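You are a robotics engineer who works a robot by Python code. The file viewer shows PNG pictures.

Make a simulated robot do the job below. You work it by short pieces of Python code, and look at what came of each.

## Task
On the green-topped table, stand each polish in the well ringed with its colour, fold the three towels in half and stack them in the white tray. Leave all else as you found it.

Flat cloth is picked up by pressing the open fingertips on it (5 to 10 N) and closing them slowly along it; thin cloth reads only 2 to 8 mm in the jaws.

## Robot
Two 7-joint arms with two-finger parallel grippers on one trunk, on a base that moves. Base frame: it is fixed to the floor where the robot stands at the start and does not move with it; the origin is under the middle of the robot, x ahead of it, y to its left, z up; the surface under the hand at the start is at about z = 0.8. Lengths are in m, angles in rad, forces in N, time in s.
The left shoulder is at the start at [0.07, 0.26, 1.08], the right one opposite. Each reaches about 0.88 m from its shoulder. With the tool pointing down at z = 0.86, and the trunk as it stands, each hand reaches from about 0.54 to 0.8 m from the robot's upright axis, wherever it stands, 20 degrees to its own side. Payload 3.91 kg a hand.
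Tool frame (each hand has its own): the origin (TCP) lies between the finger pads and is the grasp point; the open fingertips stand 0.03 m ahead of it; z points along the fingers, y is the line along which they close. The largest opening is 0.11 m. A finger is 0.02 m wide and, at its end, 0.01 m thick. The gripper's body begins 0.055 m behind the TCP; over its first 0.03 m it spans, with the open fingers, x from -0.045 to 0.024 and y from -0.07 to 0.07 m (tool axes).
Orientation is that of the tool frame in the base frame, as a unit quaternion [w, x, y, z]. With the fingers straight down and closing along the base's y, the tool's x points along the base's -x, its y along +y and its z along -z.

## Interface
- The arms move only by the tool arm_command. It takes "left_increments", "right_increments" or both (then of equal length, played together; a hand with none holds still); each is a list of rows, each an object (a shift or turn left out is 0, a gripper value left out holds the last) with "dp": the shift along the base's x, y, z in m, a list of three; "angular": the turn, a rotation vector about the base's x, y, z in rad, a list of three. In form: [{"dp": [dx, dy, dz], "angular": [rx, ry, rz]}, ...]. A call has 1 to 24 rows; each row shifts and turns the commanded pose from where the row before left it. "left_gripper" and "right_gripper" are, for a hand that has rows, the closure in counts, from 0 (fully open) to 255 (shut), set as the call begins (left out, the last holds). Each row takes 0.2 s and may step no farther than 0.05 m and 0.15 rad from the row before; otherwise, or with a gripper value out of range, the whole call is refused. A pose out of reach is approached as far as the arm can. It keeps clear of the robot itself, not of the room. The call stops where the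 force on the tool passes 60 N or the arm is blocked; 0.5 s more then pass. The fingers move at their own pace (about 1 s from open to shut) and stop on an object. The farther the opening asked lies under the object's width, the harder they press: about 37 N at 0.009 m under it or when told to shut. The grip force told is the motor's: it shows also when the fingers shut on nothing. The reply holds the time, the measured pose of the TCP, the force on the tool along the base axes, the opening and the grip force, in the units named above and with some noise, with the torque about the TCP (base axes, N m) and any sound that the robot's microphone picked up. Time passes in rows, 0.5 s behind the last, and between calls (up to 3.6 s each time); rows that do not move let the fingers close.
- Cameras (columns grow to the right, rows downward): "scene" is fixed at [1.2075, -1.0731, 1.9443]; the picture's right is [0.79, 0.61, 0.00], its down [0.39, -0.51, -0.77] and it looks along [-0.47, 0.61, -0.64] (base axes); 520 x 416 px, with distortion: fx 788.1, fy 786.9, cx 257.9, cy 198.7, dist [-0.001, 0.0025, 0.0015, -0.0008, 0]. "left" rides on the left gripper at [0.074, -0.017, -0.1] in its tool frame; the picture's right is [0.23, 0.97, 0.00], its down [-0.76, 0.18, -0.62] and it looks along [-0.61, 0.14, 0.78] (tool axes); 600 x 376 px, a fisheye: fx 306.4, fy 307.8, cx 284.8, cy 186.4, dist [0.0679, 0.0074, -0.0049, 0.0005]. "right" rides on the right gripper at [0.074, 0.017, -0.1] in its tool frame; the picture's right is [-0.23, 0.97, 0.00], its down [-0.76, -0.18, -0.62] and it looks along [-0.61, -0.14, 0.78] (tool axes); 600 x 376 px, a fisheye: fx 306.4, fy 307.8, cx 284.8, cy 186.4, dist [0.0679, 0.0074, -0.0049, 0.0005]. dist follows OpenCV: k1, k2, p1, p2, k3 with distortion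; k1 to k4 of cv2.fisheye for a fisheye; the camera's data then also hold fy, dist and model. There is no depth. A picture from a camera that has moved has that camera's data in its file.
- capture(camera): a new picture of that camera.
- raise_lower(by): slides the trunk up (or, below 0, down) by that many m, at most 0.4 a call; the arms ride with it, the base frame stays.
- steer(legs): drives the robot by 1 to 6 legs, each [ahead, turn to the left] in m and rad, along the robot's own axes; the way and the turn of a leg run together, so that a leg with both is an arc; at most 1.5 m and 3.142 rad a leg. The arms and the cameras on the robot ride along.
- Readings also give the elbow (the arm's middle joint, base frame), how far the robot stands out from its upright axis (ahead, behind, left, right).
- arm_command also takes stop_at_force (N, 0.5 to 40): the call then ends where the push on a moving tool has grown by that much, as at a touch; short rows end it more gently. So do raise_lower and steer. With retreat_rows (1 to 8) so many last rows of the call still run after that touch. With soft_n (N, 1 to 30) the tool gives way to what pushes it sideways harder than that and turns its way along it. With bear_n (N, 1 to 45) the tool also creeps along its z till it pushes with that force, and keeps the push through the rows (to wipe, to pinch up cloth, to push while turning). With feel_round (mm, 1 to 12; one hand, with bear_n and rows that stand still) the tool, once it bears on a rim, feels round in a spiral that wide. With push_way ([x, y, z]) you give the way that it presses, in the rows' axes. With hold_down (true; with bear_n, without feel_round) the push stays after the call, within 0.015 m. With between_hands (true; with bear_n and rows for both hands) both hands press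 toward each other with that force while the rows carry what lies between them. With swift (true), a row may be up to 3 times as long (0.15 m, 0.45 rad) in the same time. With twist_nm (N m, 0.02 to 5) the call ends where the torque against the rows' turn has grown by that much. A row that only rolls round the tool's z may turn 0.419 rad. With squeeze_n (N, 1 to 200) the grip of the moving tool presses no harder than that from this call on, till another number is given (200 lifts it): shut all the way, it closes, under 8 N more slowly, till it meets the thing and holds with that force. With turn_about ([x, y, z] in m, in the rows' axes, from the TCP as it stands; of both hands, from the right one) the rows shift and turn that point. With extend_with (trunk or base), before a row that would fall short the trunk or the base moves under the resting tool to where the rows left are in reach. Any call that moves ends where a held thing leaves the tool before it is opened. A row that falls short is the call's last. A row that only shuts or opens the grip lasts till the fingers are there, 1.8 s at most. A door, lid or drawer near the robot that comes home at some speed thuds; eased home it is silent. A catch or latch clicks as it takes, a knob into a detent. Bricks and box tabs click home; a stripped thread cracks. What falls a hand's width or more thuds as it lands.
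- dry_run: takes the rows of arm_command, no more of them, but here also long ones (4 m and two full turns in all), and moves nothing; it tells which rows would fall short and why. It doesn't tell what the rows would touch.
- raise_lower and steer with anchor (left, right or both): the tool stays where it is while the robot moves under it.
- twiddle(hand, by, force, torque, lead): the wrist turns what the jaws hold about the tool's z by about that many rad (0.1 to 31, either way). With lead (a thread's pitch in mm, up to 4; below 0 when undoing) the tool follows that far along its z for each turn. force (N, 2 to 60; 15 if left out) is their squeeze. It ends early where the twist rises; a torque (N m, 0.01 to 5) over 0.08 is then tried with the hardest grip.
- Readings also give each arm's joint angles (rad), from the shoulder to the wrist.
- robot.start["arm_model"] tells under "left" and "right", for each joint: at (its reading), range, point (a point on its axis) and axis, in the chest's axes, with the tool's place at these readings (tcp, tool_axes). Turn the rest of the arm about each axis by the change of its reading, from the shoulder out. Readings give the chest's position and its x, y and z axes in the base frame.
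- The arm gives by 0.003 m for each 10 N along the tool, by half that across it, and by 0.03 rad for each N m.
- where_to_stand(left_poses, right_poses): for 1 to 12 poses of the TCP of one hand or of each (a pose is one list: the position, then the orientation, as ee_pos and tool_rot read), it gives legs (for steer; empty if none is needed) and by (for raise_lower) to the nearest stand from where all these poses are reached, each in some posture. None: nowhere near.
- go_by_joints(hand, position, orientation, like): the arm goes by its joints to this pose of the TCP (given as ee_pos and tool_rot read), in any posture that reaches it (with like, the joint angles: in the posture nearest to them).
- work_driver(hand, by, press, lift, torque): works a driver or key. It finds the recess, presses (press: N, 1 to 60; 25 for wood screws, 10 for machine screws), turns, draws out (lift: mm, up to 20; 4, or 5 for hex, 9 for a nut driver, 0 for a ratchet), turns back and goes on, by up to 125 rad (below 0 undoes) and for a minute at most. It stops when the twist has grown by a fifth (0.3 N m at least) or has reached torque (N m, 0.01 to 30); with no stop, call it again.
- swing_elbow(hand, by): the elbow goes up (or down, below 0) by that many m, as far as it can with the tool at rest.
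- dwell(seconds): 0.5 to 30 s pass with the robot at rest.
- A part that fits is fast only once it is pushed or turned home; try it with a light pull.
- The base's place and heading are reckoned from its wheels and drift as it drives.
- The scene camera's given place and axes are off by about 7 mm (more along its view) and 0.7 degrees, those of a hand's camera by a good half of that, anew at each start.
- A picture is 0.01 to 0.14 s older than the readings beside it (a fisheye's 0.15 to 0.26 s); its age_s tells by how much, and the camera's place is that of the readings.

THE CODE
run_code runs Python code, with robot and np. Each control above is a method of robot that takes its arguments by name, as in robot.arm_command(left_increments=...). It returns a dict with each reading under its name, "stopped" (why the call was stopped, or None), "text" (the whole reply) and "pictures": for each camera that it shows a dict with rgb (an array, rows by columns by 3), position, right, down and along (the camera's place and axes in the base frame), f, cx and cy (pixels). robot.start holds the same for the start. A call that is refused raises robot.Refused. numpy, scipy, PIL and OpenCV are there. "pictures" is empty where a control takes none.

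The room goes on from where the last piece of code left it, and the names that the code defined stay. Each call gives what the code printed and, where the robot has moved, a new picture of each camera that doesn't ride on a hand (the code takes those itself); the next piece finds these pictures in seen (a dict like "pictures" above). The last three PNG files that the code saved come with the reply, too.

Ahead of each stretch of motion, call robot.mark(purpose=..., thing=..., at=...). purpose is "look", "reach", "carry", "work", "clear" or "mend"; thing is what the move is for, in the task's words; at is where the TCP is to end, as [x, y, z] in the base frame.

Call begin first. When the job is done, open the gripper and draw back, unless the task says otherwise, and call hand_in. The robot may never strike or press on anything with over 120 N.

Request:
begin()

```text
The code runs in /workdir/runs/start0.
t: 0.0
left_ee_pos: [0.5832, 0.2346, 1.0531]
left_tool_rot: [0.001, -0.001, 1.0, 0.001]
left_contact_force: [0.0, 0.0, 0.0]
left_torque: [0.0, 0.0, 0.0]
left_grip_width: 0.11
left_gripper_force: 0.1
left_joint angles: [2.323, 0.353, -2.297, 1.398, -1.274, 0.77, 2.478]
left_elbow: [0.349, 0.369, 1.313]
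right_ee_pos: [0.3503, -0.157, 1.0195]
right_tool_rot: [0.001, 0.0, 1.0, 0.001]
right_contact_force: [0.0, 0.0, 0.0]
right_torque: [0.0, 0.0, 0.0]
right_grip_width: 0.11
right_gripper_force: 0.1
right_joint angles: [2.215, 0.374, -1.518, 2.321, -1.361, 0.635, -2.688]
right_elbow: [0.36, -0.37, 1.299]
trunk travel left (down, up): [-0.59, 0.35]
robot x, y, heading: [-0.0018, -0.0022, -0.002]
stands out: [0.64, 0.28, 0.42, 0.47]
chest position: [-0.0001, -0.03, 1.0824]
chest axes: [[1.0, 0.0, 0.0001], [0.0, 0.9996, 0.0276], [-0.0001, -0.0276, 0.9996]]
at 0 s; pictures: scene
```

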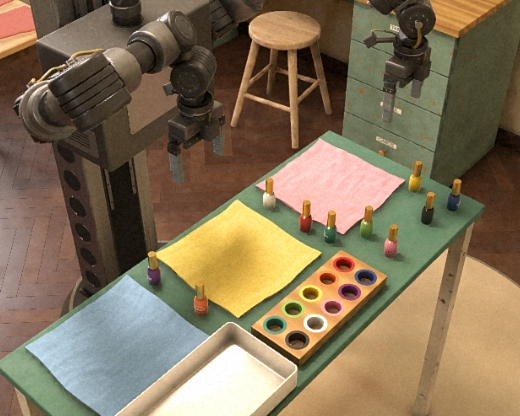

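```python
import numpy as np, cv2
from PIL import Image
print({k:(v if k not in('pictures','arm_model','text') else '...') for k,v in robot.start.items()})
print(robot.start['arm_model'])
P={}
for c in ['scene','left','right']:
    r=robot.capture(camera=c)
    p=r['pictures'][c]; P[c]=p
    print(c,{k:v for k,v in p.items() if k!='rgb'})
def save(p,name,s=2,box=None):
    a=p['rgb'] if isinstance(p,dict) else p
    im=Image.fromarray(np.asarray(a).astype(np.uint8))
    if box: im=im.crop(box)
    im.resize((int(im.width*s),int(im.height*s)),Image.BICUBIC).save(name)
save(P['scene'],'scene.png',3);save(P['left'],'left.png');save(P['right'],'right.png')
```

```text
{'stopped': None, 'text': '...', 't': 0.0, 'left_ee_pos': [0.5832, 0.2346, 1.0531], 'left_tool_rot': [0.001, -0.001, 1.0, 0.001], 'left_contact_force': [0.0, 0.0, 0.0], 'left_torque': [0.0, 0.0, 0.0], 'left_grip_width': 0.11, 'left_gripper_force': 0.1, 'left_joint angles': [2.323, 0.353, -2.297, 1.398, -1.274, 0.77, 2.478], 'left_elbow': [0.349, 0.369, 1.313], 'right_ee_pos': [0.3503, -0.157, 1.0195], 'right_tool_rot': [0.001, 0.0, 1.0, 0.001], 'right_contact_force': [0.0, 0.0, 0.0], 'right_torque': [0.0, 0.0, 0.0], 'right_grip_width': 0.11, 'right_gripper_force': 0.1, 'right_joint angles': [2.215, 0.374, -1.518, 2.321, -1.361, 0.635, -2.688], 'right_elbow': [0.36, -0.37, 1.299], 'trunk travel left (down, up)': [-0.59, 0.35], 'robot x, y, heading': [-0.0018, -0.0022, -0.002], 'stands out': [0.64, 0.28, 0.42, 0.47], 'chest position': [-0.0001, -0.03, 1.0824], 'chest axes': [[1.0, 0.0, 0.0001], [0.0, 0.9996, 0.0276], [-0.0001, -0.0276, 0.9996]], 'pictures': '...', 'arm_model': '...'}
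{'left': {'at': [2.32373, 0.35308, -2.29685, 1.39871, -1.27339, 0.77004, 2.47802], 'range': [[-1.15192, 2.96706], [-0.40143, 2.56563], [-2.56563, 2.56563], [0.03491, 2.51327], [-1.46608, 1.46608], [-2.00713, 2.00713], [-3.00197, 3.00197]], 'point': [[0.0702, 0.2175, -0.0089], [0.0702, 0.2898, -0.0109], [0.1479, 0.3311, 0.0608], [0.3492, 0.4053, 0.2192], [0.5408, 0.2723, 0.1993], [0.5834, 0.3026, 0.1419], [0.5834, 0.2996, 0.087]], 'axis': [[0.0, -0.9996, 0.0276], [-0.6837, 0.0202, 0.7295], [-0.6847, -0.3634, -0.6317], [0.3437, 0.6033, -0.7196], [-0.5646, -0.4796, -0.6717], [-0.6167, 0.786, -0.0429], [-0.0008, 0.0539, 0.9985]], 'slides': [False, False, False, False, False, False, False], 'tcp': [0.5835, 0.2923, -0.0478], 'tool_axes': [[-1.0, -0.0011, -0.0007], [-0.001, 0.9985, -0.0539], [0.0008, -0.0539, -0.9985]]}, 'right': {'at': [2.2143, 0.37367, -1.51861, 2.32146, -1.36223, 0.63547, -2.68816], 'range': [[-1.15192, 2.96706], [-0.40143, 2.56563], [-2.56563, 2.56563], [0.03491, 2.51327], [-1.46608, 1.46608], [-2.00713, 2.00713], [-3.00197, 3.00197]], 'point': [[0.0702, -0.158, 0.0015], [0.0702, -0.2303, 0.0035], [0.1547, -0.27, 0.068], [0.3601, -0.3335, 0.2258], [0.3088, -0.1074, 0.1935], [0.3503, -0.0905, 0.1302], [0.3504, -0.0934, 0.0753]], 'axis': [[0.0, -0.9996, 0.0276], [0.5999, -0.0221, -0.7998], [0.7449, -0.3495, 0.5683], [-0.6143, -0.0267, 0.7887], [0.7223, 0.3834, 0.5756], [-0.438, 0.8977, -0.0482], [0.0019, -0.0527, -0.9986]], 'slides': [False, False, False, False, False, False, False], 'tcp': [0.3506, -0.1005, -0.0595], 'tool_axes': [[-1.0, -0.0001, -0.0019], [0.0, 0.9986, -0.0527], [0.0019, -0.0527, -0.9986]]}}
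scene {'position': array([ 1.2075, -1.0731,  1.9443]), 'right': array([0.7924, 0.61  , 0.    ]), 'down': array([ 0.3915, -0.5086, -0.7668]), 'along': array([-0.4678,  0.6076, -0.6419]), 'f': 788.1, 'cx': 257.9, 'cy': 198.7, 'fy': 786.9, 'dist': array([-0.001 ,  0.0025,  0.0015, -0.0008,  0.    ]), 'model': 'radial', 'age_s': 0.096}
left {'position': array([0.5092, 0.2178, 1.1536]), 'right': array([-2.286e-01,  9.735e-01,  5.000e-04]), 'down': array([0.7602, 0.1781, 0.6248]), 'along': array([ 0.6083,  0.1432, -0.7807]), 'f': 306.4, 'cx': 284.8, 'cy': 186.4, 'fy': 307.8, 'dist': array([ 0.0679,  0.0074, -0.0049,  0.0005]), 'model': 'fisheye', 'age_s': 0.204}
right {'position': array([ 0.2757, -0.1403,  1.1205]), 'right': array([0.227 , 0.9739, 0.0029]), 'down': array([ 0.7599, -0.179 ,  0.625 ]), 'along': array([ 0.6092, -0.1396, -0.7806]), 'f': 306.4, 'cx': 284.8, 'cy': 186.4, 'fy': 307.8, 'dist': array([ 0.0679,  0.0074, -0.0049,  0.0005]), 'model': 'fisheye', 'age_s': 0.2}
at 0 s; pictures: scene.png, left.png, right.png
```

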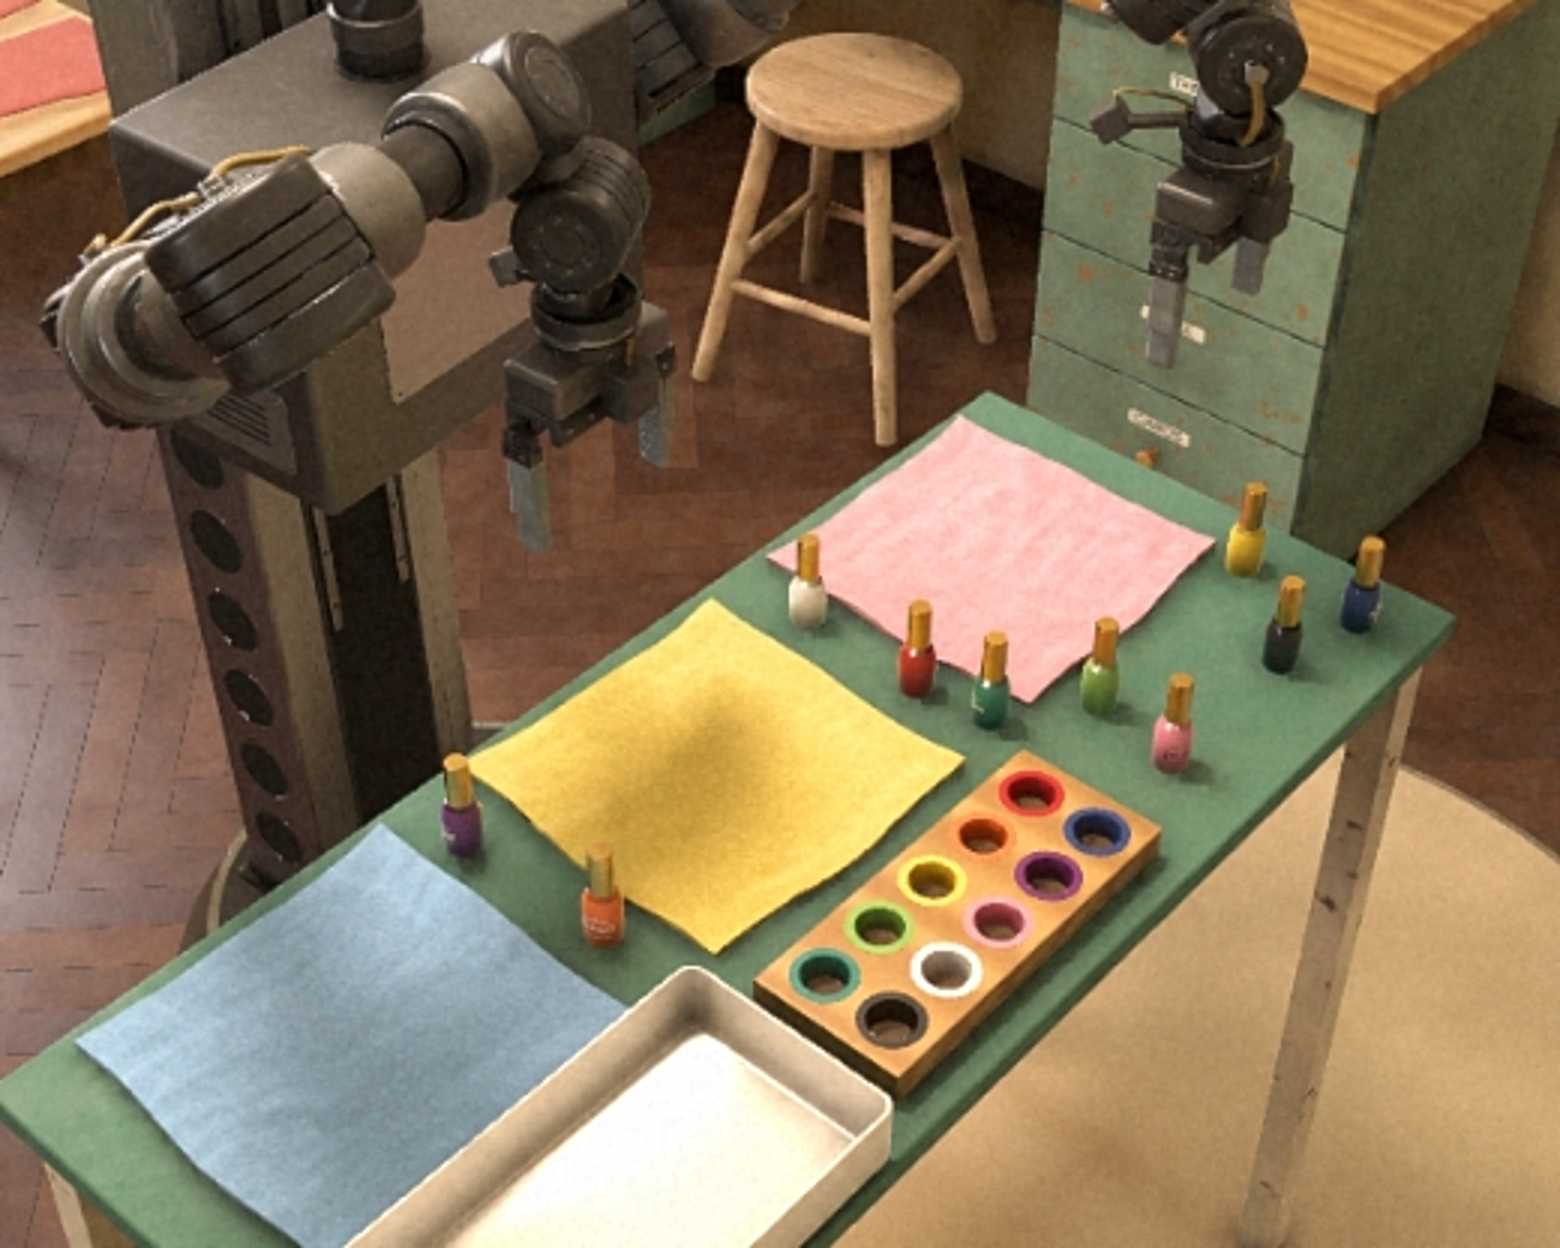

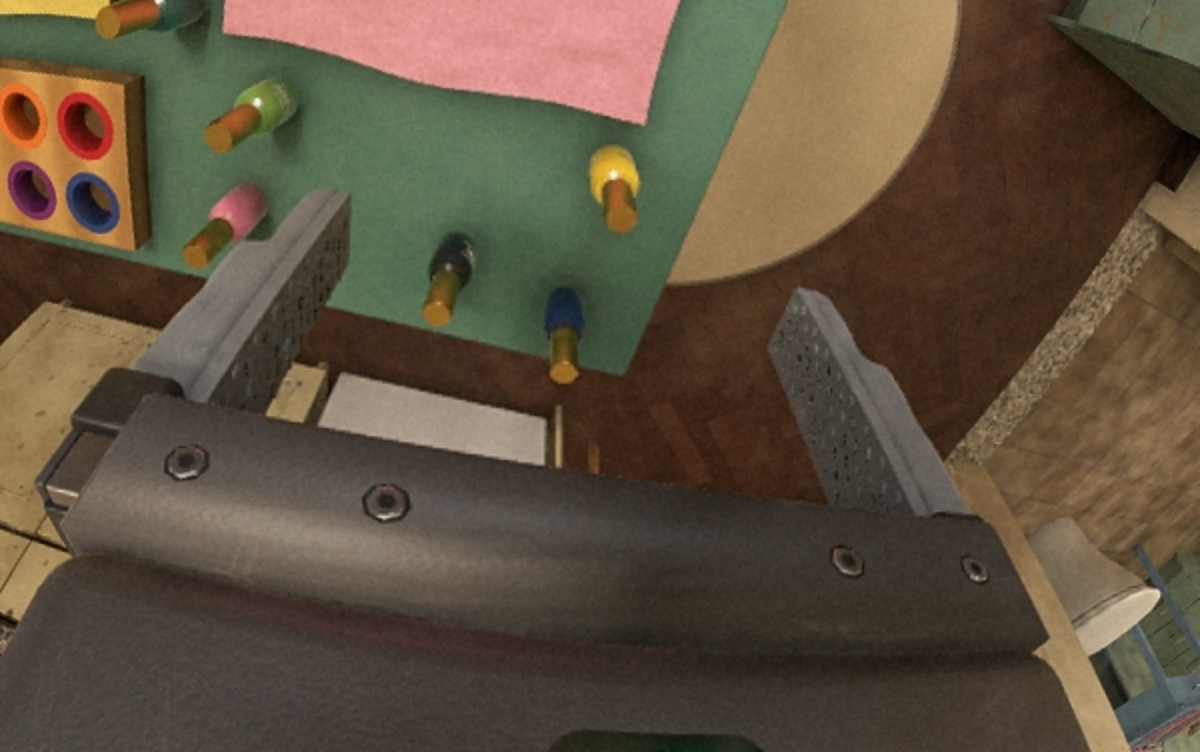

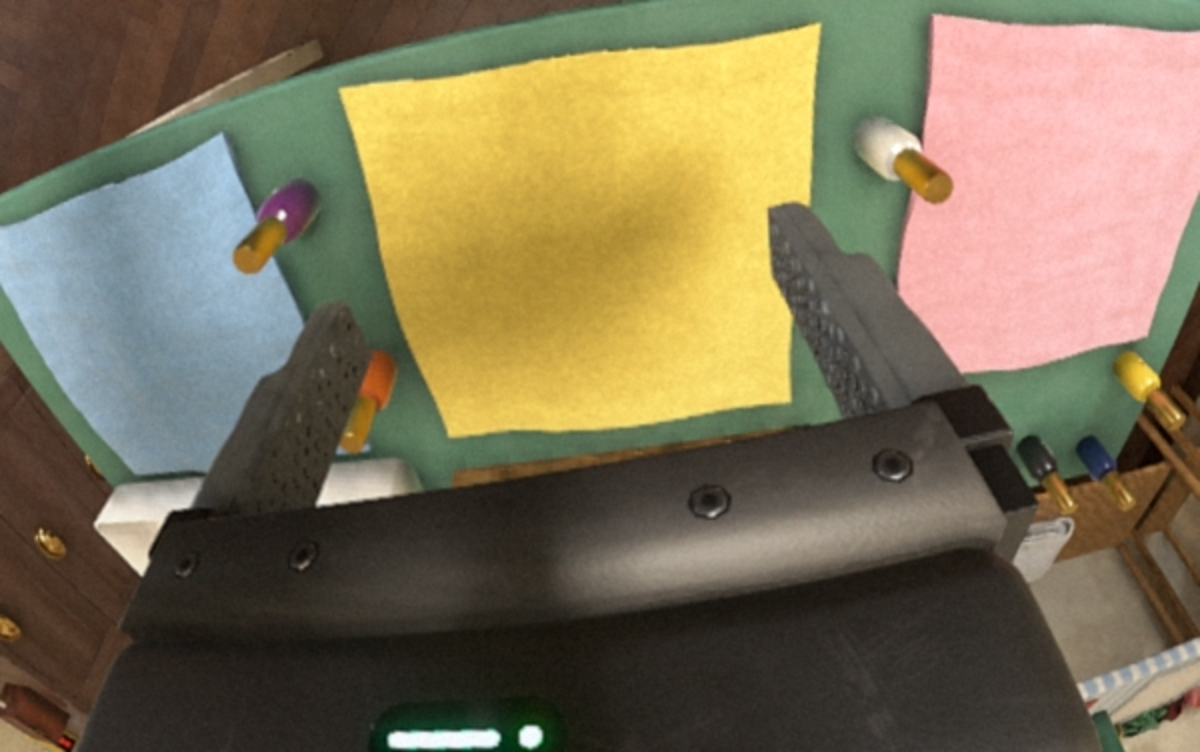

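```python
from scipy.spatial.transform import Rotation as Rot
from scipy.optimize import least_squares
def Rm(p): return np.stack([p['right'],p['down'],p['along']],1)
def K(p): return np.array([[p['f'],0,p['cx']],[0,p['fy'],p['cy']],[0,0,1.]])
def ray(p,u,v):
    pt=np.array([[[u,v]]],float)
    if p['model']=='fisheye':
        xd=(u-p['cx'])/p['f']; yd=(v-p['cy'])/p['fy']; rd=np.hypot(xd,yd); th=rd;k=p['dist']
        for i in range(30):
            f=th*(1+k[0]*th**2+k[1]*th**4+k[2]*th**6+k[3]*th**8)-rd
            df=1+3*k[0]*th**2+5*k[1]*th**4+7*k[2]*th**6+9*k[3]*th**8
            th-=f/df
        d=np.array([np.sin(th)*xd/max(rd,1e-9),np.sin(th)*yd/max(rd,1e-9),np.cos(th)])
    else:
        n=cv2.undistortPoints(pt,K(p),np.array(p['dist']))[0,0]; d=np.array([n[0],n[1],1.])
    d=Rm(p)@d; return d/np.linalg.norm(d)
def proj(p,X):
    X=np.atleast_2d(np.array(X,float)); c=(X-p['position'])@np.linalg.inv(Rm(p)).T
    if p['model']=='fisheye':
        r=np.hypot(c[:,0],c[:,1]); th=np.arctan2(r,c[:,2]);k=p['dist']
        rd=th*(1+k[0]*th**2+k[1]*th**4+k[2]*th**6+k[3]*th**8)
        o=np.stack([p['f']*rd*c[:,0]/np.maximum(r,1e-9)+p['cx'],p['fy']*rd*c[:,1]/np.maximum(r,1e-9)+p['cy']],1)
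    else:
        o=cv2.projectPoints(c,np.zeros(3),np.zeros(3),K(p),np.array(p['dist']))[0][:,0]
    return o
def onz(p,u,v,z):
    d=ray(p,u,v); return p['position']+d*(z-p['position'][2])/d[2]
def tri(obs):
    A=np.zeros((3,3));b=np.zeros(3)
    for p,u,v in obs:
        d=ray(p,u,v);M=np.eye(3)-np.outer(d,d);A+=M;b+=M@p['position']
    X=np.linalg.solve(A,b)
    return X,[float(np.linalg.norm(np.cross(X-p['position'],ray(p,u,v)))) for p,u,v in obs]
def cap(c,n=4):
    ps=[robot.capture(camera=c)['pictures'][c] for i in range(n)]
    p=dict(ps[-1]); p['rgb']=np.mean([q['rgb'].astype(float) for q in ps],0).round().astype(np.uint8)
    for k in ['position','right','down','along']: p[k]=np.mean([q[k] for q in ps],0)
    return p
from PIL import ImageDraw
def zoom(p,name,box,s=6,step=10,pts=None):
    im=Image.fromarray(p['rgb']).crop(box); im=im.resize((int(im.width*s),int(im.height*s)),Image.BICUBIC)
    d=ImageDraw.Draw(im)
    for u in range((box[0]//step+1)*step,box[2],step):
        x=(u-box[0]+.5)*s; d.line([(x,0),(x,8)],fill='white'); d.text((x+2,8),str(u),fill='white')
    for v in range((box[1]//step+1)*step,box[3],step):
        y=(v-box[1]+.5)*s; d.line([(0,y),(8,y)],fill='white'); d.text((10,y-4),str(v),fill='white')
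    if pts is not None:
        for u,v in pts:
            x=(u-box[0]+.5)*s;y=(v-box[1]+.5)*s; d.ellipse([x-1.5,y-1.5,x+1.5,y+1.5],fill='cyan')
    im.save(name)
def ortho(p,name,xr,yr,z,res=0.001,grid=0.05,pts=None):
    # top view: up=+x, left=+y
    xs=np.arange(xr[1],xr[0],-res); ys=np.arange(yr[1],yr[0],-res)
    Y,X=np.meshgrid(ys,xs); Q=np.stack([X.ravel(),Y.ravel(),np.full(X.size,z)],1)
    uv=proj(p,Q).astype(np.float32).reshape(X.shape+(2,))
    o=cv2.remap(p['rgb'],uv[...,0],uv[...,1],cv2.INTER_CUBIC)
    if name is None: return o
    im=Image.fromarray(o); d=ImageDraw.Draw(im)
    for x in np.arange(np.ceil(xr[0]/grid)*grid,xr[1],grid):
        r=(xr[1]-x)/res; d.text((2,r-5),'%.2f'%x,fill='white')
        for y in np.arange(np.ceil(yr[0]/grid)*grid,yr[1],grid):
            c=(yr[1]-y)/res; d.line([(c-3,r),(c+3,r)],fill='white'); d.line([(c,r-3),(c,r+3)],fill='white')
    for y in np.arange(np.ceil(yr[0]/grid)*grid,yr[1],grid):
        c=(yr[1]-y)/res; d.text((c-12,2),'%.2f'%y,fill='white')
    if pts is not None:
        for q in pts:
            r=(xr[1]-q[0])/res;c=(yr[1]-q[1])/res; d.ellipse([c-2,r-2,c+2,r+2],fill='cyan')
    im.save(name); return o
P0={c:cap(c,8) for c in ['scene','left','right']}
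print(np.std(P0['scene']['rgb'].astype(float)-P['scene']['rgb']))
zoom(P0['scene'],'a.png',(240,120,500,270),6)
zoom(P0['scene'],'b.png',(130,240,400,380),6)
zoom(P0['left'],'c.png',(0,0,340,200),5)
```

```text
2.6583248055496447
at 0 s; pictures: a.png, b.png, c.png
```

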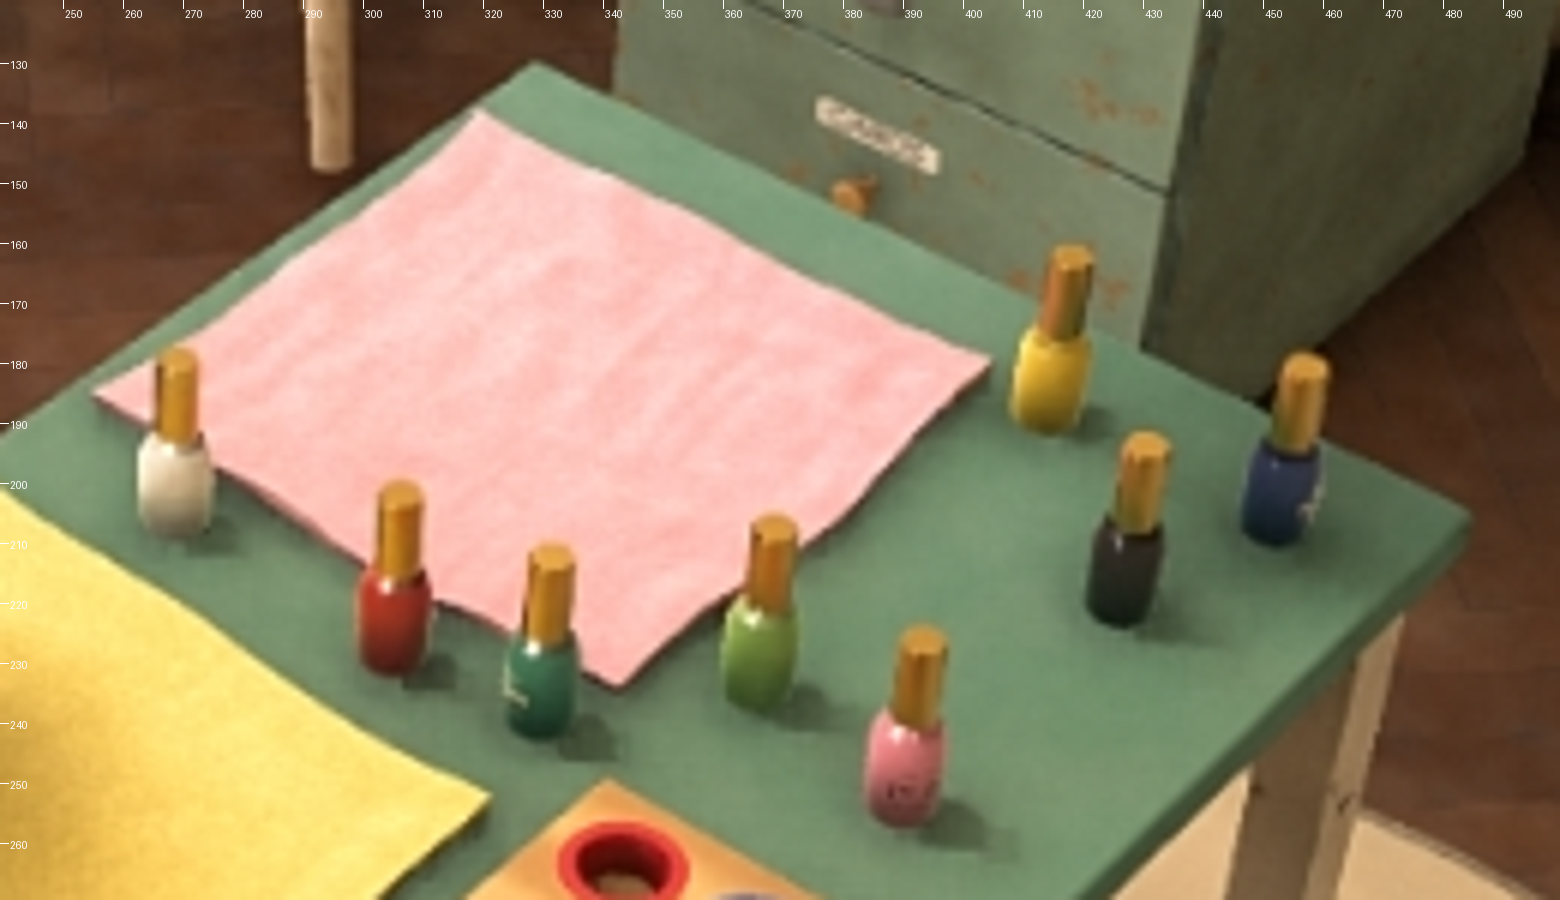

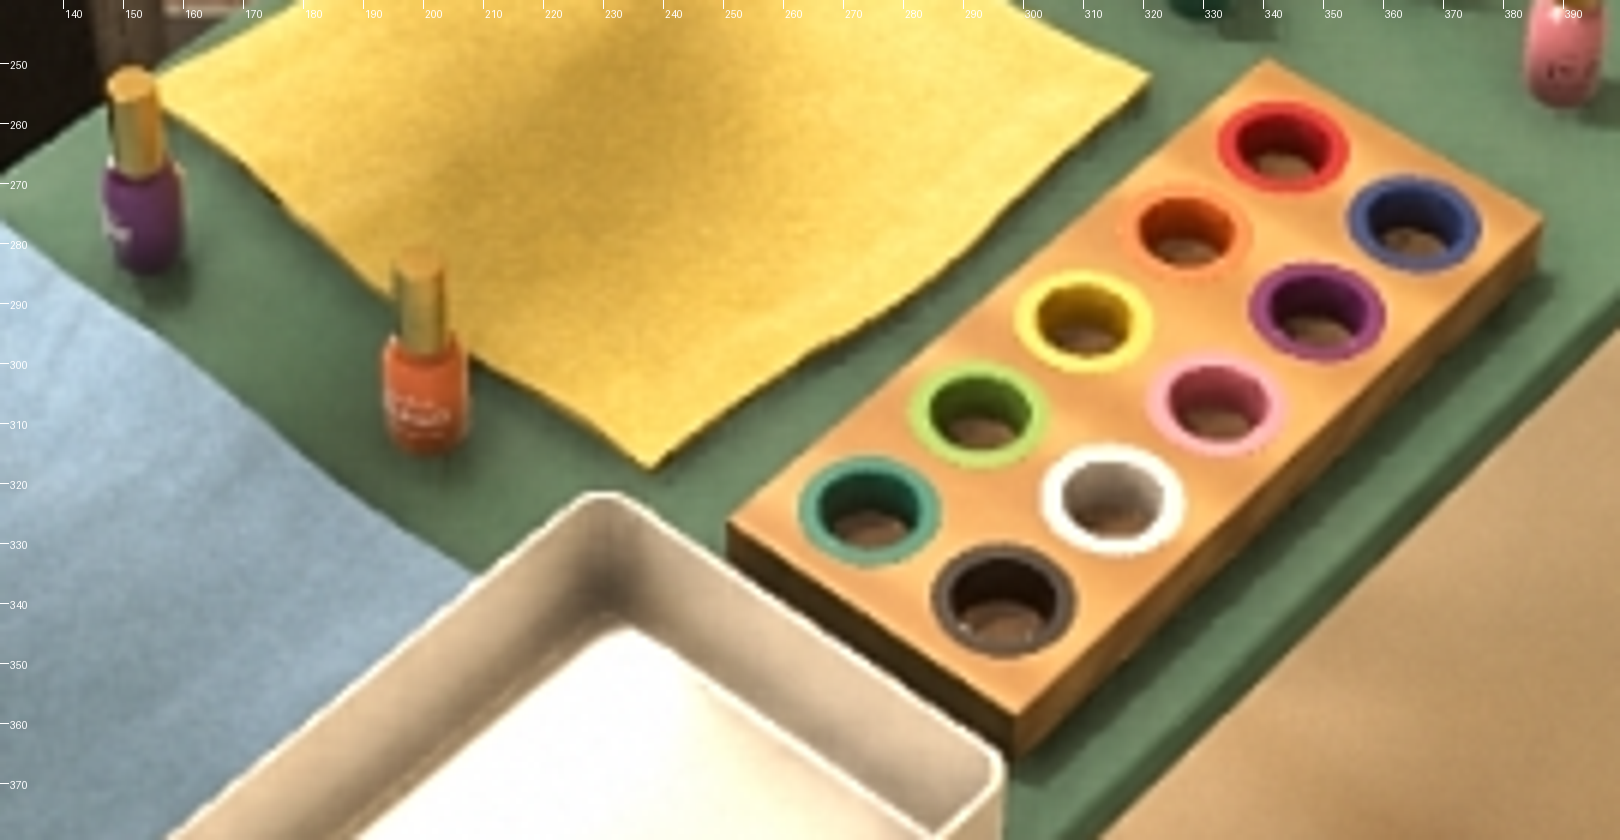

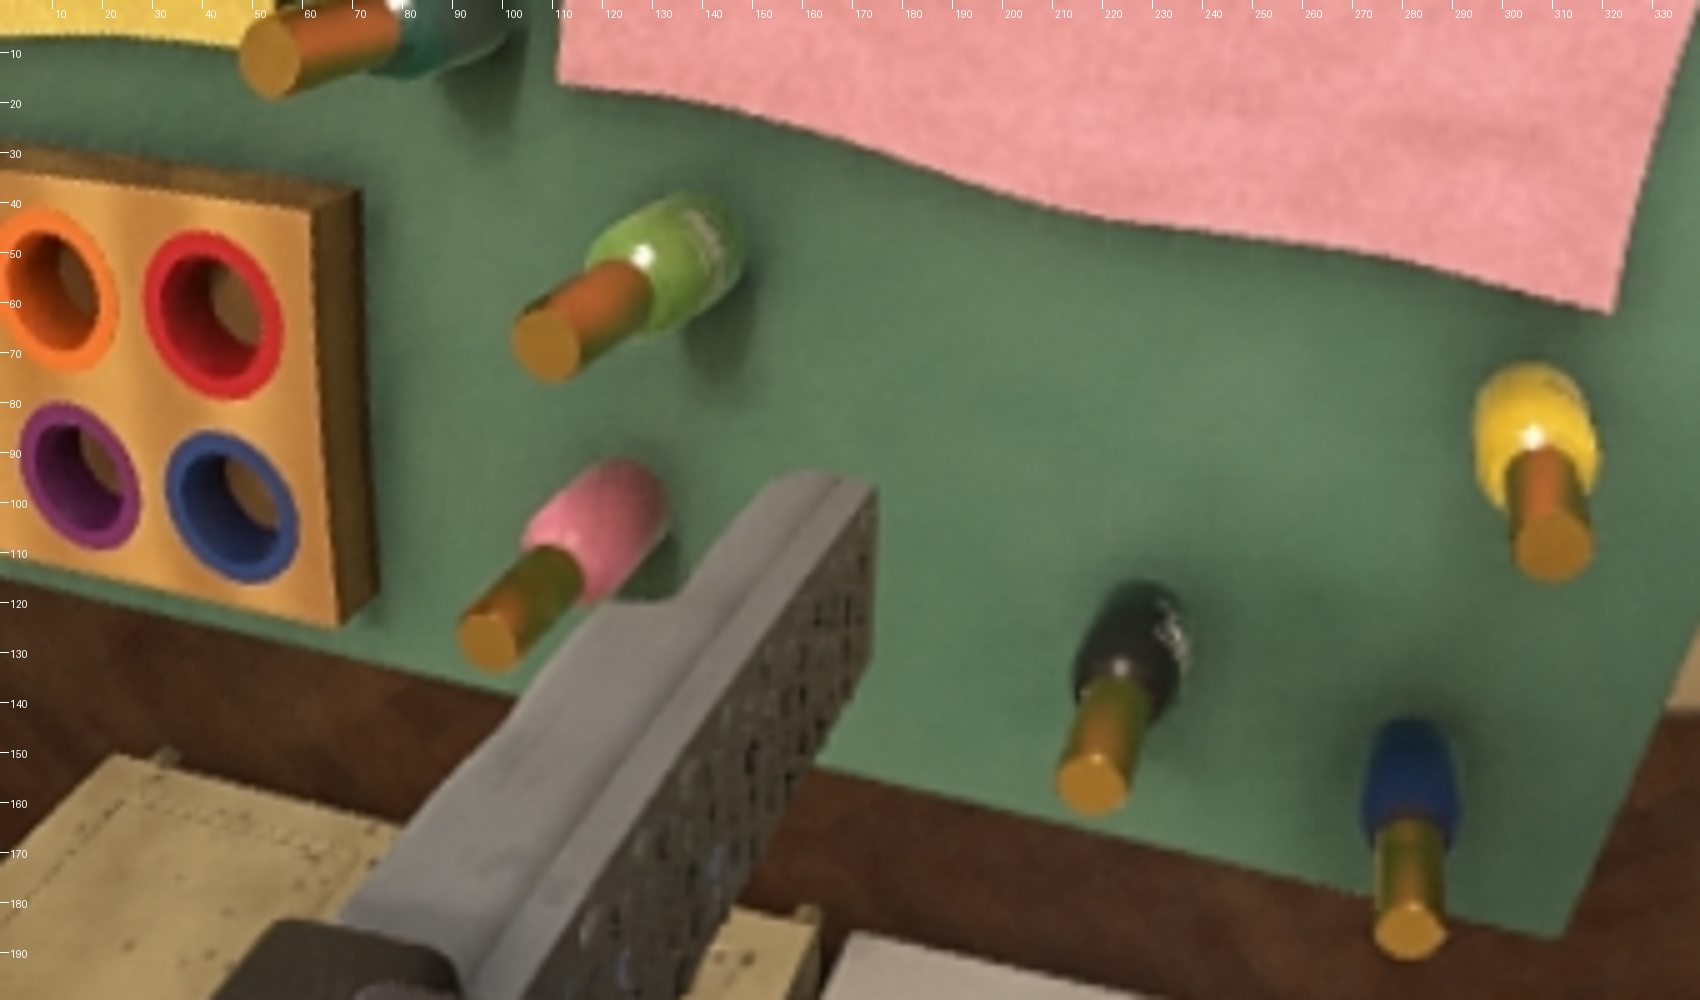

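```python
zoom(P0['right'],'a.png',(370,0,600,280),5)
zoom(P0['right'],'b.png',(0,30,260,280),5)
zoom(P0['scene'],'c.png',(0,180,320,416),5)
```

```text
at 0 s; pictures: a.png, b.png, c.png
```

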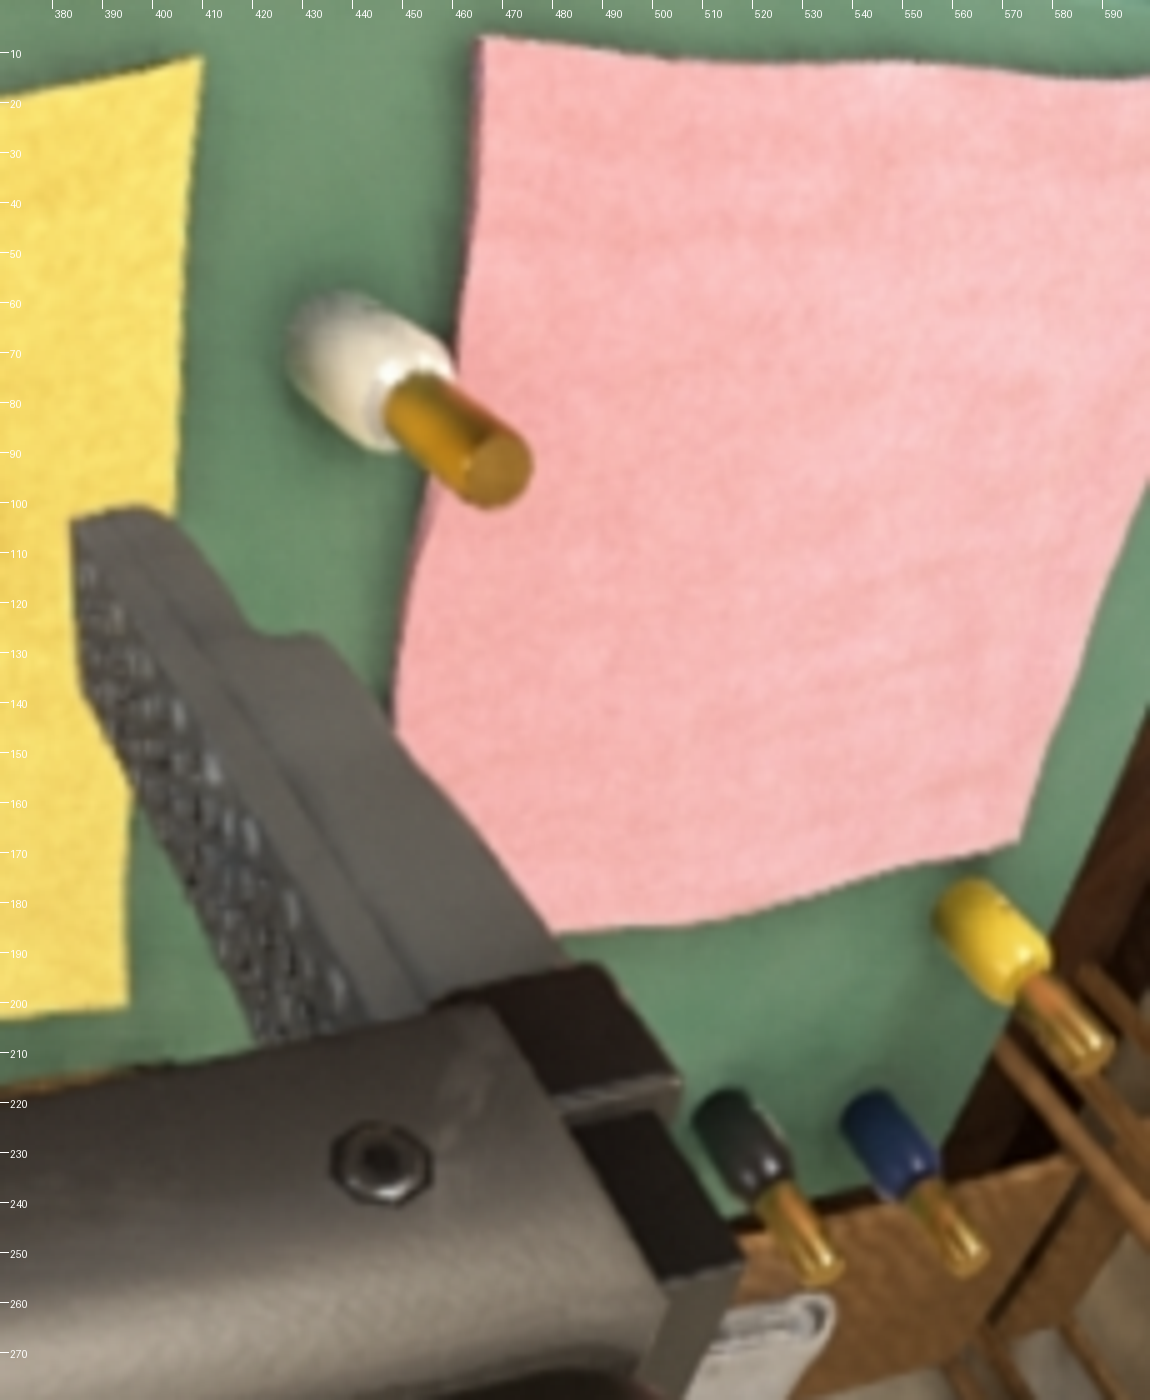

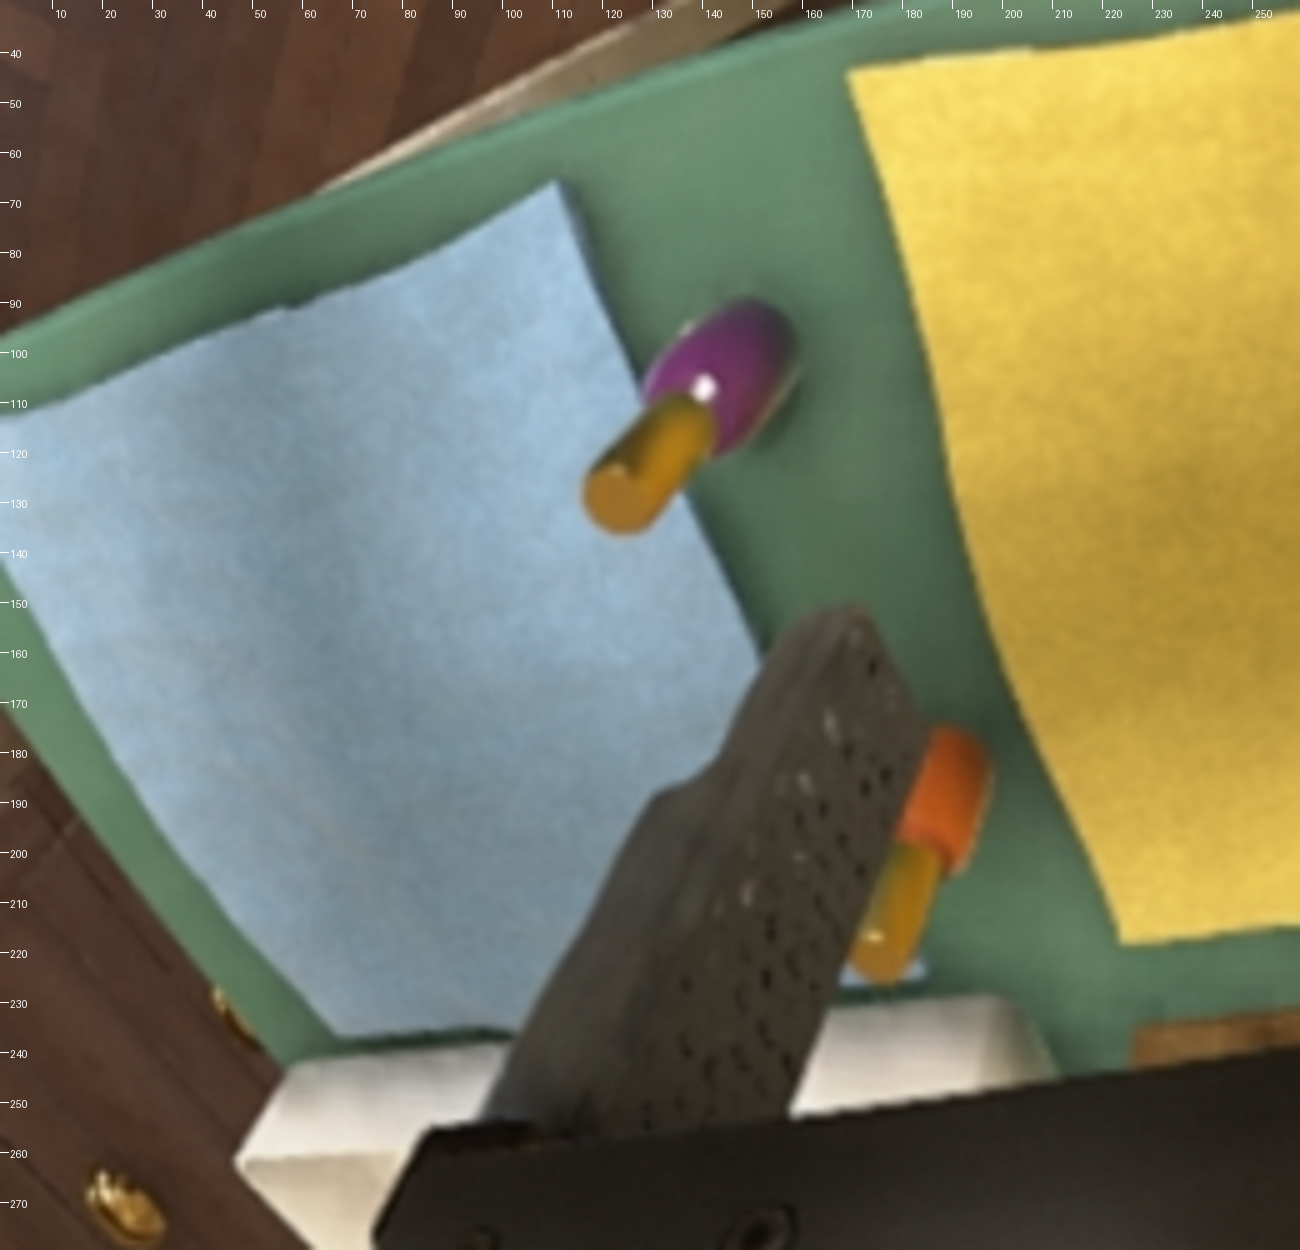

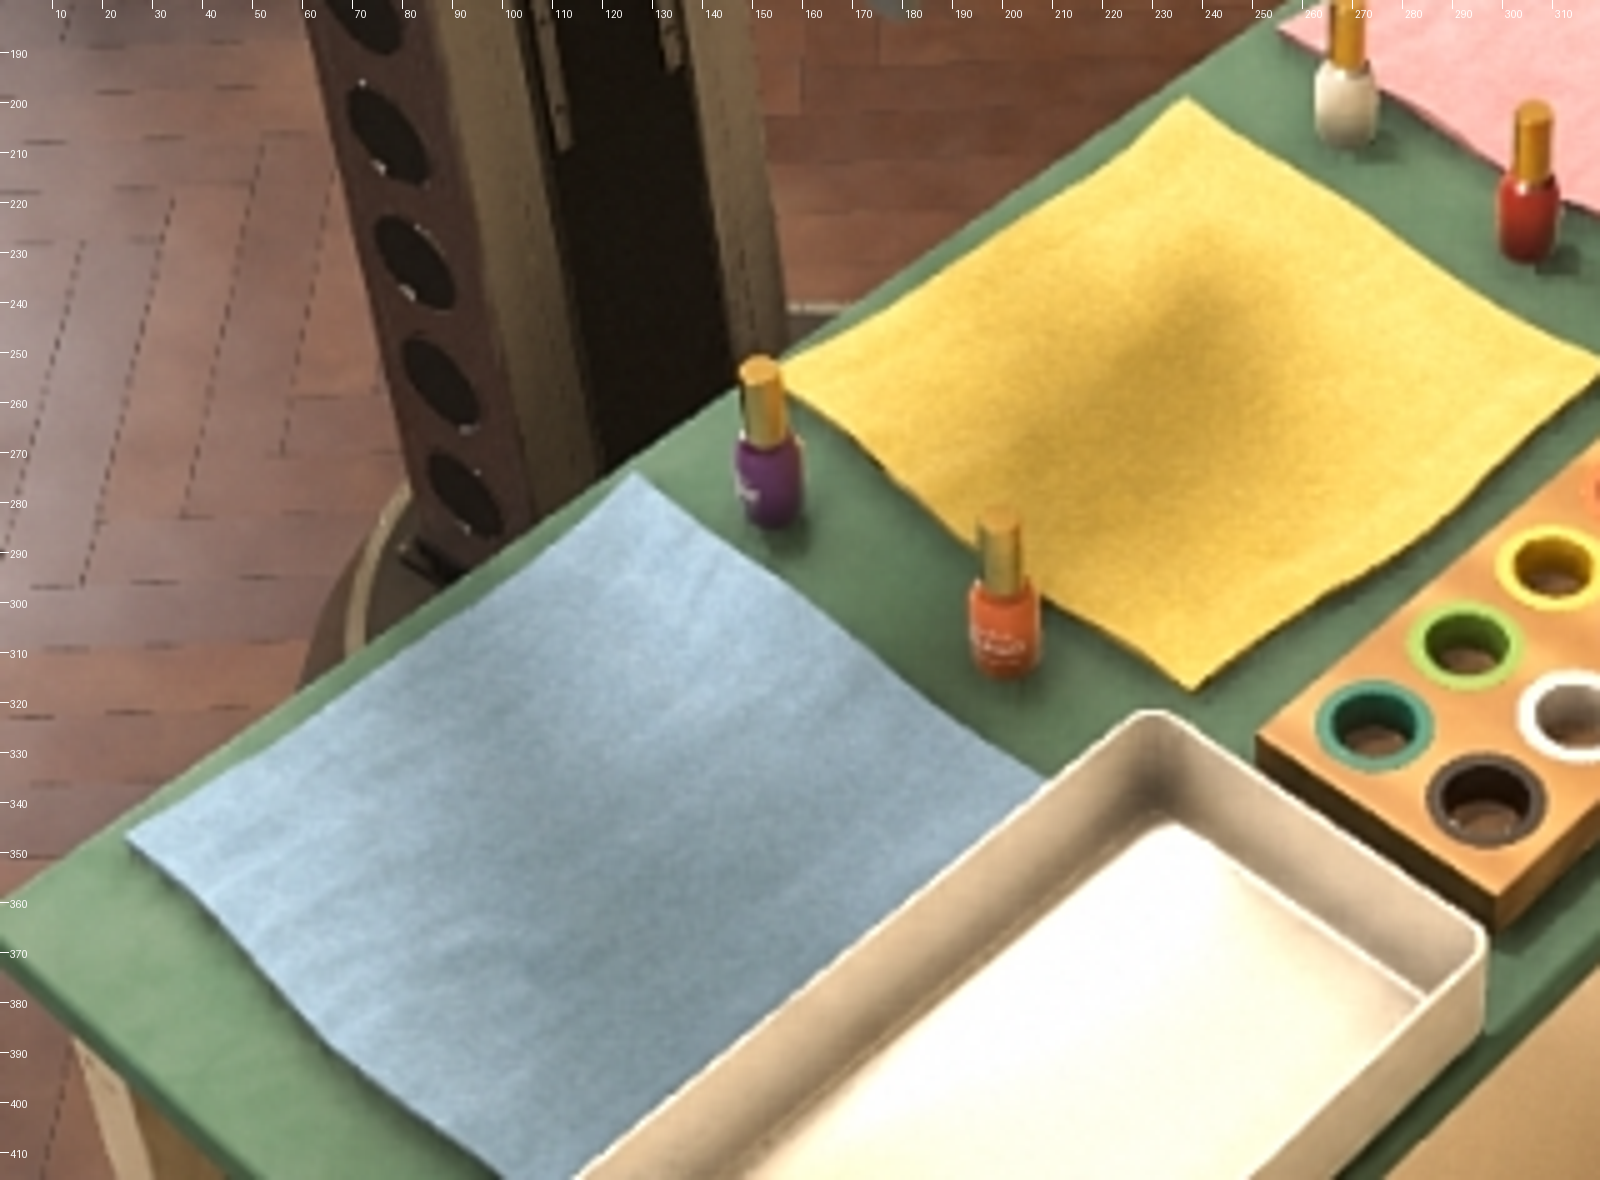

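```python
def Z(box,s): return lambda x,y:(box[0]+x/s-.5,box[1]+y/s-.5)
sa=Z((240,120),6);sb=Z((130,240),6);sc=Z((0,180),5);lc=Z((0,0),5);ra=Z((370,0),5);rb=Z((0,30),5)
OBS=[] # (picname, feature, u,v)
PICS={'s0':('scene',P0['scene']),'l0':('left',P0['left']),'r0':('right',P0['right'])}
def add(pic,f,d):
    for k,v in d.items(): OBS.append((pic,k)+tuple(f(*v)))
add('s0',sa,dict(c_white=(177,360),c_red=(401,493),c_teal=(552,556),c_green=(774,527),c_pink=(923,639),c_yellow=(1073,257),c_black=(1145,444),c_blue=(1304,365),t_pNL=(480,107),t_pNR=(92,395),t_pFR=(620,686),t_pFL=(993,360),t_yFL=(492,796),b_FL=(1471,517),b_NL=(535,60)))
add('s0',sb,dict(c_purple=(131,82),c_orange=(419,262),t_yFR=(650,469),w_red=(1283,147),w_blue=(1414,223),w_orange=(1185,233),w_purple=(1317,311),w_yellow=(1083,321),w_pink=(1216,404),w_green=(978,414),w_white=(1113,500),w_teal=(869,511),w_black=(1003,600),k_NL=(1268,57),k_FL=(1544,216),k_FR=(1015,714),k_NR=(726,522)))
add('s0',sc,dict(t_bNL=(635,471),t_bNR=(125,836),t_yNL=(1187,95)))
add('l0',lc,dict(c_teal=(270,60),c_green=(546,346),c_pink=(487,638),c_black=(1091,783),c_blue=(1410,930),c_yellow=(1553,547),t_pFR=(557,84),t_pFL=(1614,314),b_FL=(1560,938),k_NL=(309,211),k_FL=(338,627),w_red=(213,315),w_blue=(232,507),w_purple=(80,476),w_orange=(54,290)))
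add('r0',ra,dict(c_white=(498,470),t_pNR=(481,35),t_pFL=(1019,841),t_yNL=(204,56),t_yFL=(129,1004),c_yellow=(1090,1055),c_black=(822,1268),c_blue=(967,1260)))
add('r0',rb,dict(c_purple=(619,500),c_orange=(880,960),t_bNL=(558,179),t_yNR=(846,71),t_yFR=(1121,944),t_bFL=(927,975),t_bFR=(337,1036)))
CAL={c:np.zeros(6) for c in ['scene','left','right']}
def fix(p,c,cal=None):
    e=CAL[c] if cal is None else cal
    q=dict(p); R=Rm(p); U,_,Vt=np.linalg.svd(R); R=U@Vt
    q['position']=p['position']+R@e[:3]; R2=R@Rot.from_rotvec(e[3:]).as_matrix()
    q['right'],q['down'],q['along']=R2.T; return q
H={'c':0.875,'t':0.803,'b':0.8,'w':0.825,'k':0.823}
ZPRI={'b':(0.8,0.01)}
def bundle(verbose=True):
    global F
    names=sorted({o[1] for o in OBS}); cams=['scene','left','right']; hs=sorted(H)
    x0=[CAL[c] for c in cams]+[[H[h] for h in hs]]
    for n in names:
        o=[o for o in OBS if o[1]==n][0]; c,p=PICS[o[0]]
        x0.append(onz(fix(p,c),o[2],o[3],H[n[0]])[:2])
    x0=np.concatenate(x0); n0=18+len(hs)
    byp={k:[o for o in OBS if o[0]==k] for k in PICS}
    def un(x):
        hh=dict(zip(hs,x[18:n0]))
        return {c:x[6*i:6*i+6] for i,c in enumerate(cams)},hh,{n:np.r_[x[n0+2*i:n0+2*i+2],hh[n[0]]] for i,n in enumerate(names)}
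    def res(x,det=False):
        cal,hh,pts=un(x); r=[];D=[]
        for k,os in byp.items():
            if not os: continue
            c,p=PICS[k]; e=proj(fix(p,c,cal[c]),[pts[o[1]] for o in os])-np.array([o[2:4] for o in os])
            w=np.array([1/(0.8 if o[1][0] in 'tb' else 0.4) for o in os])
            r.append((e*w[:,None]).ravel()); D+=[(k,o[1],ee.round(1)) for o,ee in zip(os,e)]
        r.append(cal['scene']/np.array([.005,.005,.008,.008,.008,.008]))
        for c in cams[1:]: r.append(cal[c]/np.array([.003,.003,.004,.005,.005,.005]))
        for h,(m,s) in ZPRI.items(): r.append([(hh[h]-m)/s])
        r.append([(hh['t']-hh['b']-0.003)/0.002])
        return D if det else np.concatenate(r)
    s=least_squares(res,x0,loss='soft_l1',f_scale=2,x_scale=0.01)
    cal,hh,F=un(s.x); CAL.update(cal); H.update(hh)
    if verbose:
        print('cost',s.cost,{k:round(v,4) for k,v in hh.items()})
        for c in cams: print(c,cal[c].round(4))
        print([d for d in res(s.x,True) if np.abs(d[2]).max()>0.9])
    return F
F=bundle()
for k,v in F.items(): print(k,v.round(4))
```

```text
cost 10.207648746622887 {'b': np.float64(0.7984), 'c': np.float64(0.8758), 'k': np.float64(0.8224), 't': np.float64(0.8055), 'w': np.float64(0.8223)}
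scene [ 0.0003  0.0021 -0.0013  0.0043 -0.0014 -0.0082]
left [-0.0019 -0.0006  0.0017 -0.0023  0.0005 -0.0018]
right [ 0.002  -0.     -0.0046 -0.0011  0.0016  0.0047]
[('s0', 'b_FL', array([-0.2, -1.4]))]
b_FL [0.7797 0.3199 0.7984]
b_NL [0.3367 0.3472 0.7984]
c_black [0.7019 0.1865 0.8758]
c_blue [0.7258 0.2629 0.8758]
c_green [0.6225 0.0652 0.8758]
c_orange [ 0.4889 -0.3203  0.8758]
c_pink [0.6926 0.0455 0.8758]
c_purple [ 0.362  -0.3178  0.8758]
c_red [ 0.5087 -0.0009  0.8758]
c_teal [0.57   0.004  0.8758]
c_white [0.4006 0.0105 0.8758]
c_yellow [0.6265 0.2689 0.8758]
k_FL [ 0.7324 -0.0357  0.8224]
k_FR [ 0.716  -0.314   0.8224]
k_NL [ 0.6175 -0.0282  0.8224]
k_NR [ 0.6017 -0.3085  0.8224]
t_bFL [ 0.5591 -0.3598  0.8055]
t_bFR [ 0.5431 -0.6061  0.8055]
t_bNL [ 0.3089 -0.3429  0.8055]
t_bNR [ 0.2962 -0.5918  0.8055]
t_pFL [0.5962 0.2803 0.8055]
t_pFR [0.5864 0.0308 0.8055]
t_pNL [0.3434 0.2955 0.8055]
t_pNR [0.3341 0.0443 0.8055]
t_yFL [ 0.5839 -0.0455  0.8055]
t_yFR [ 0.5598 -0.2951  0.8055]
t_yNL [ 0.3325 -0.0192  0.8055]
t_yNR [ 0.3096 -0.2681  0.8055]
w_black [ 0.6875 -0.2805  0.8223]
w_blue [ 0.7002 -0.0652  0.8223]
w_green [ 0.6367 -0.2236  0.8223]
w_orange [ 0.6432 -0.116   0.8223]
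w_pink [ 0.6938 -0.1732  0.8223]
w_purple [ 0.6969 -0.1191  0.8223]
w_red [ 0.6463 -0.0618  0.8223]
w_teal [ 0.6338 -0.2774  0.8223]
w_white [ 0.691  -0.2266  0.8223]
w_yellow [ 0.6396 -0.1697  0.8223]
at 0 s; pictures: none, as the robot has not moved
```

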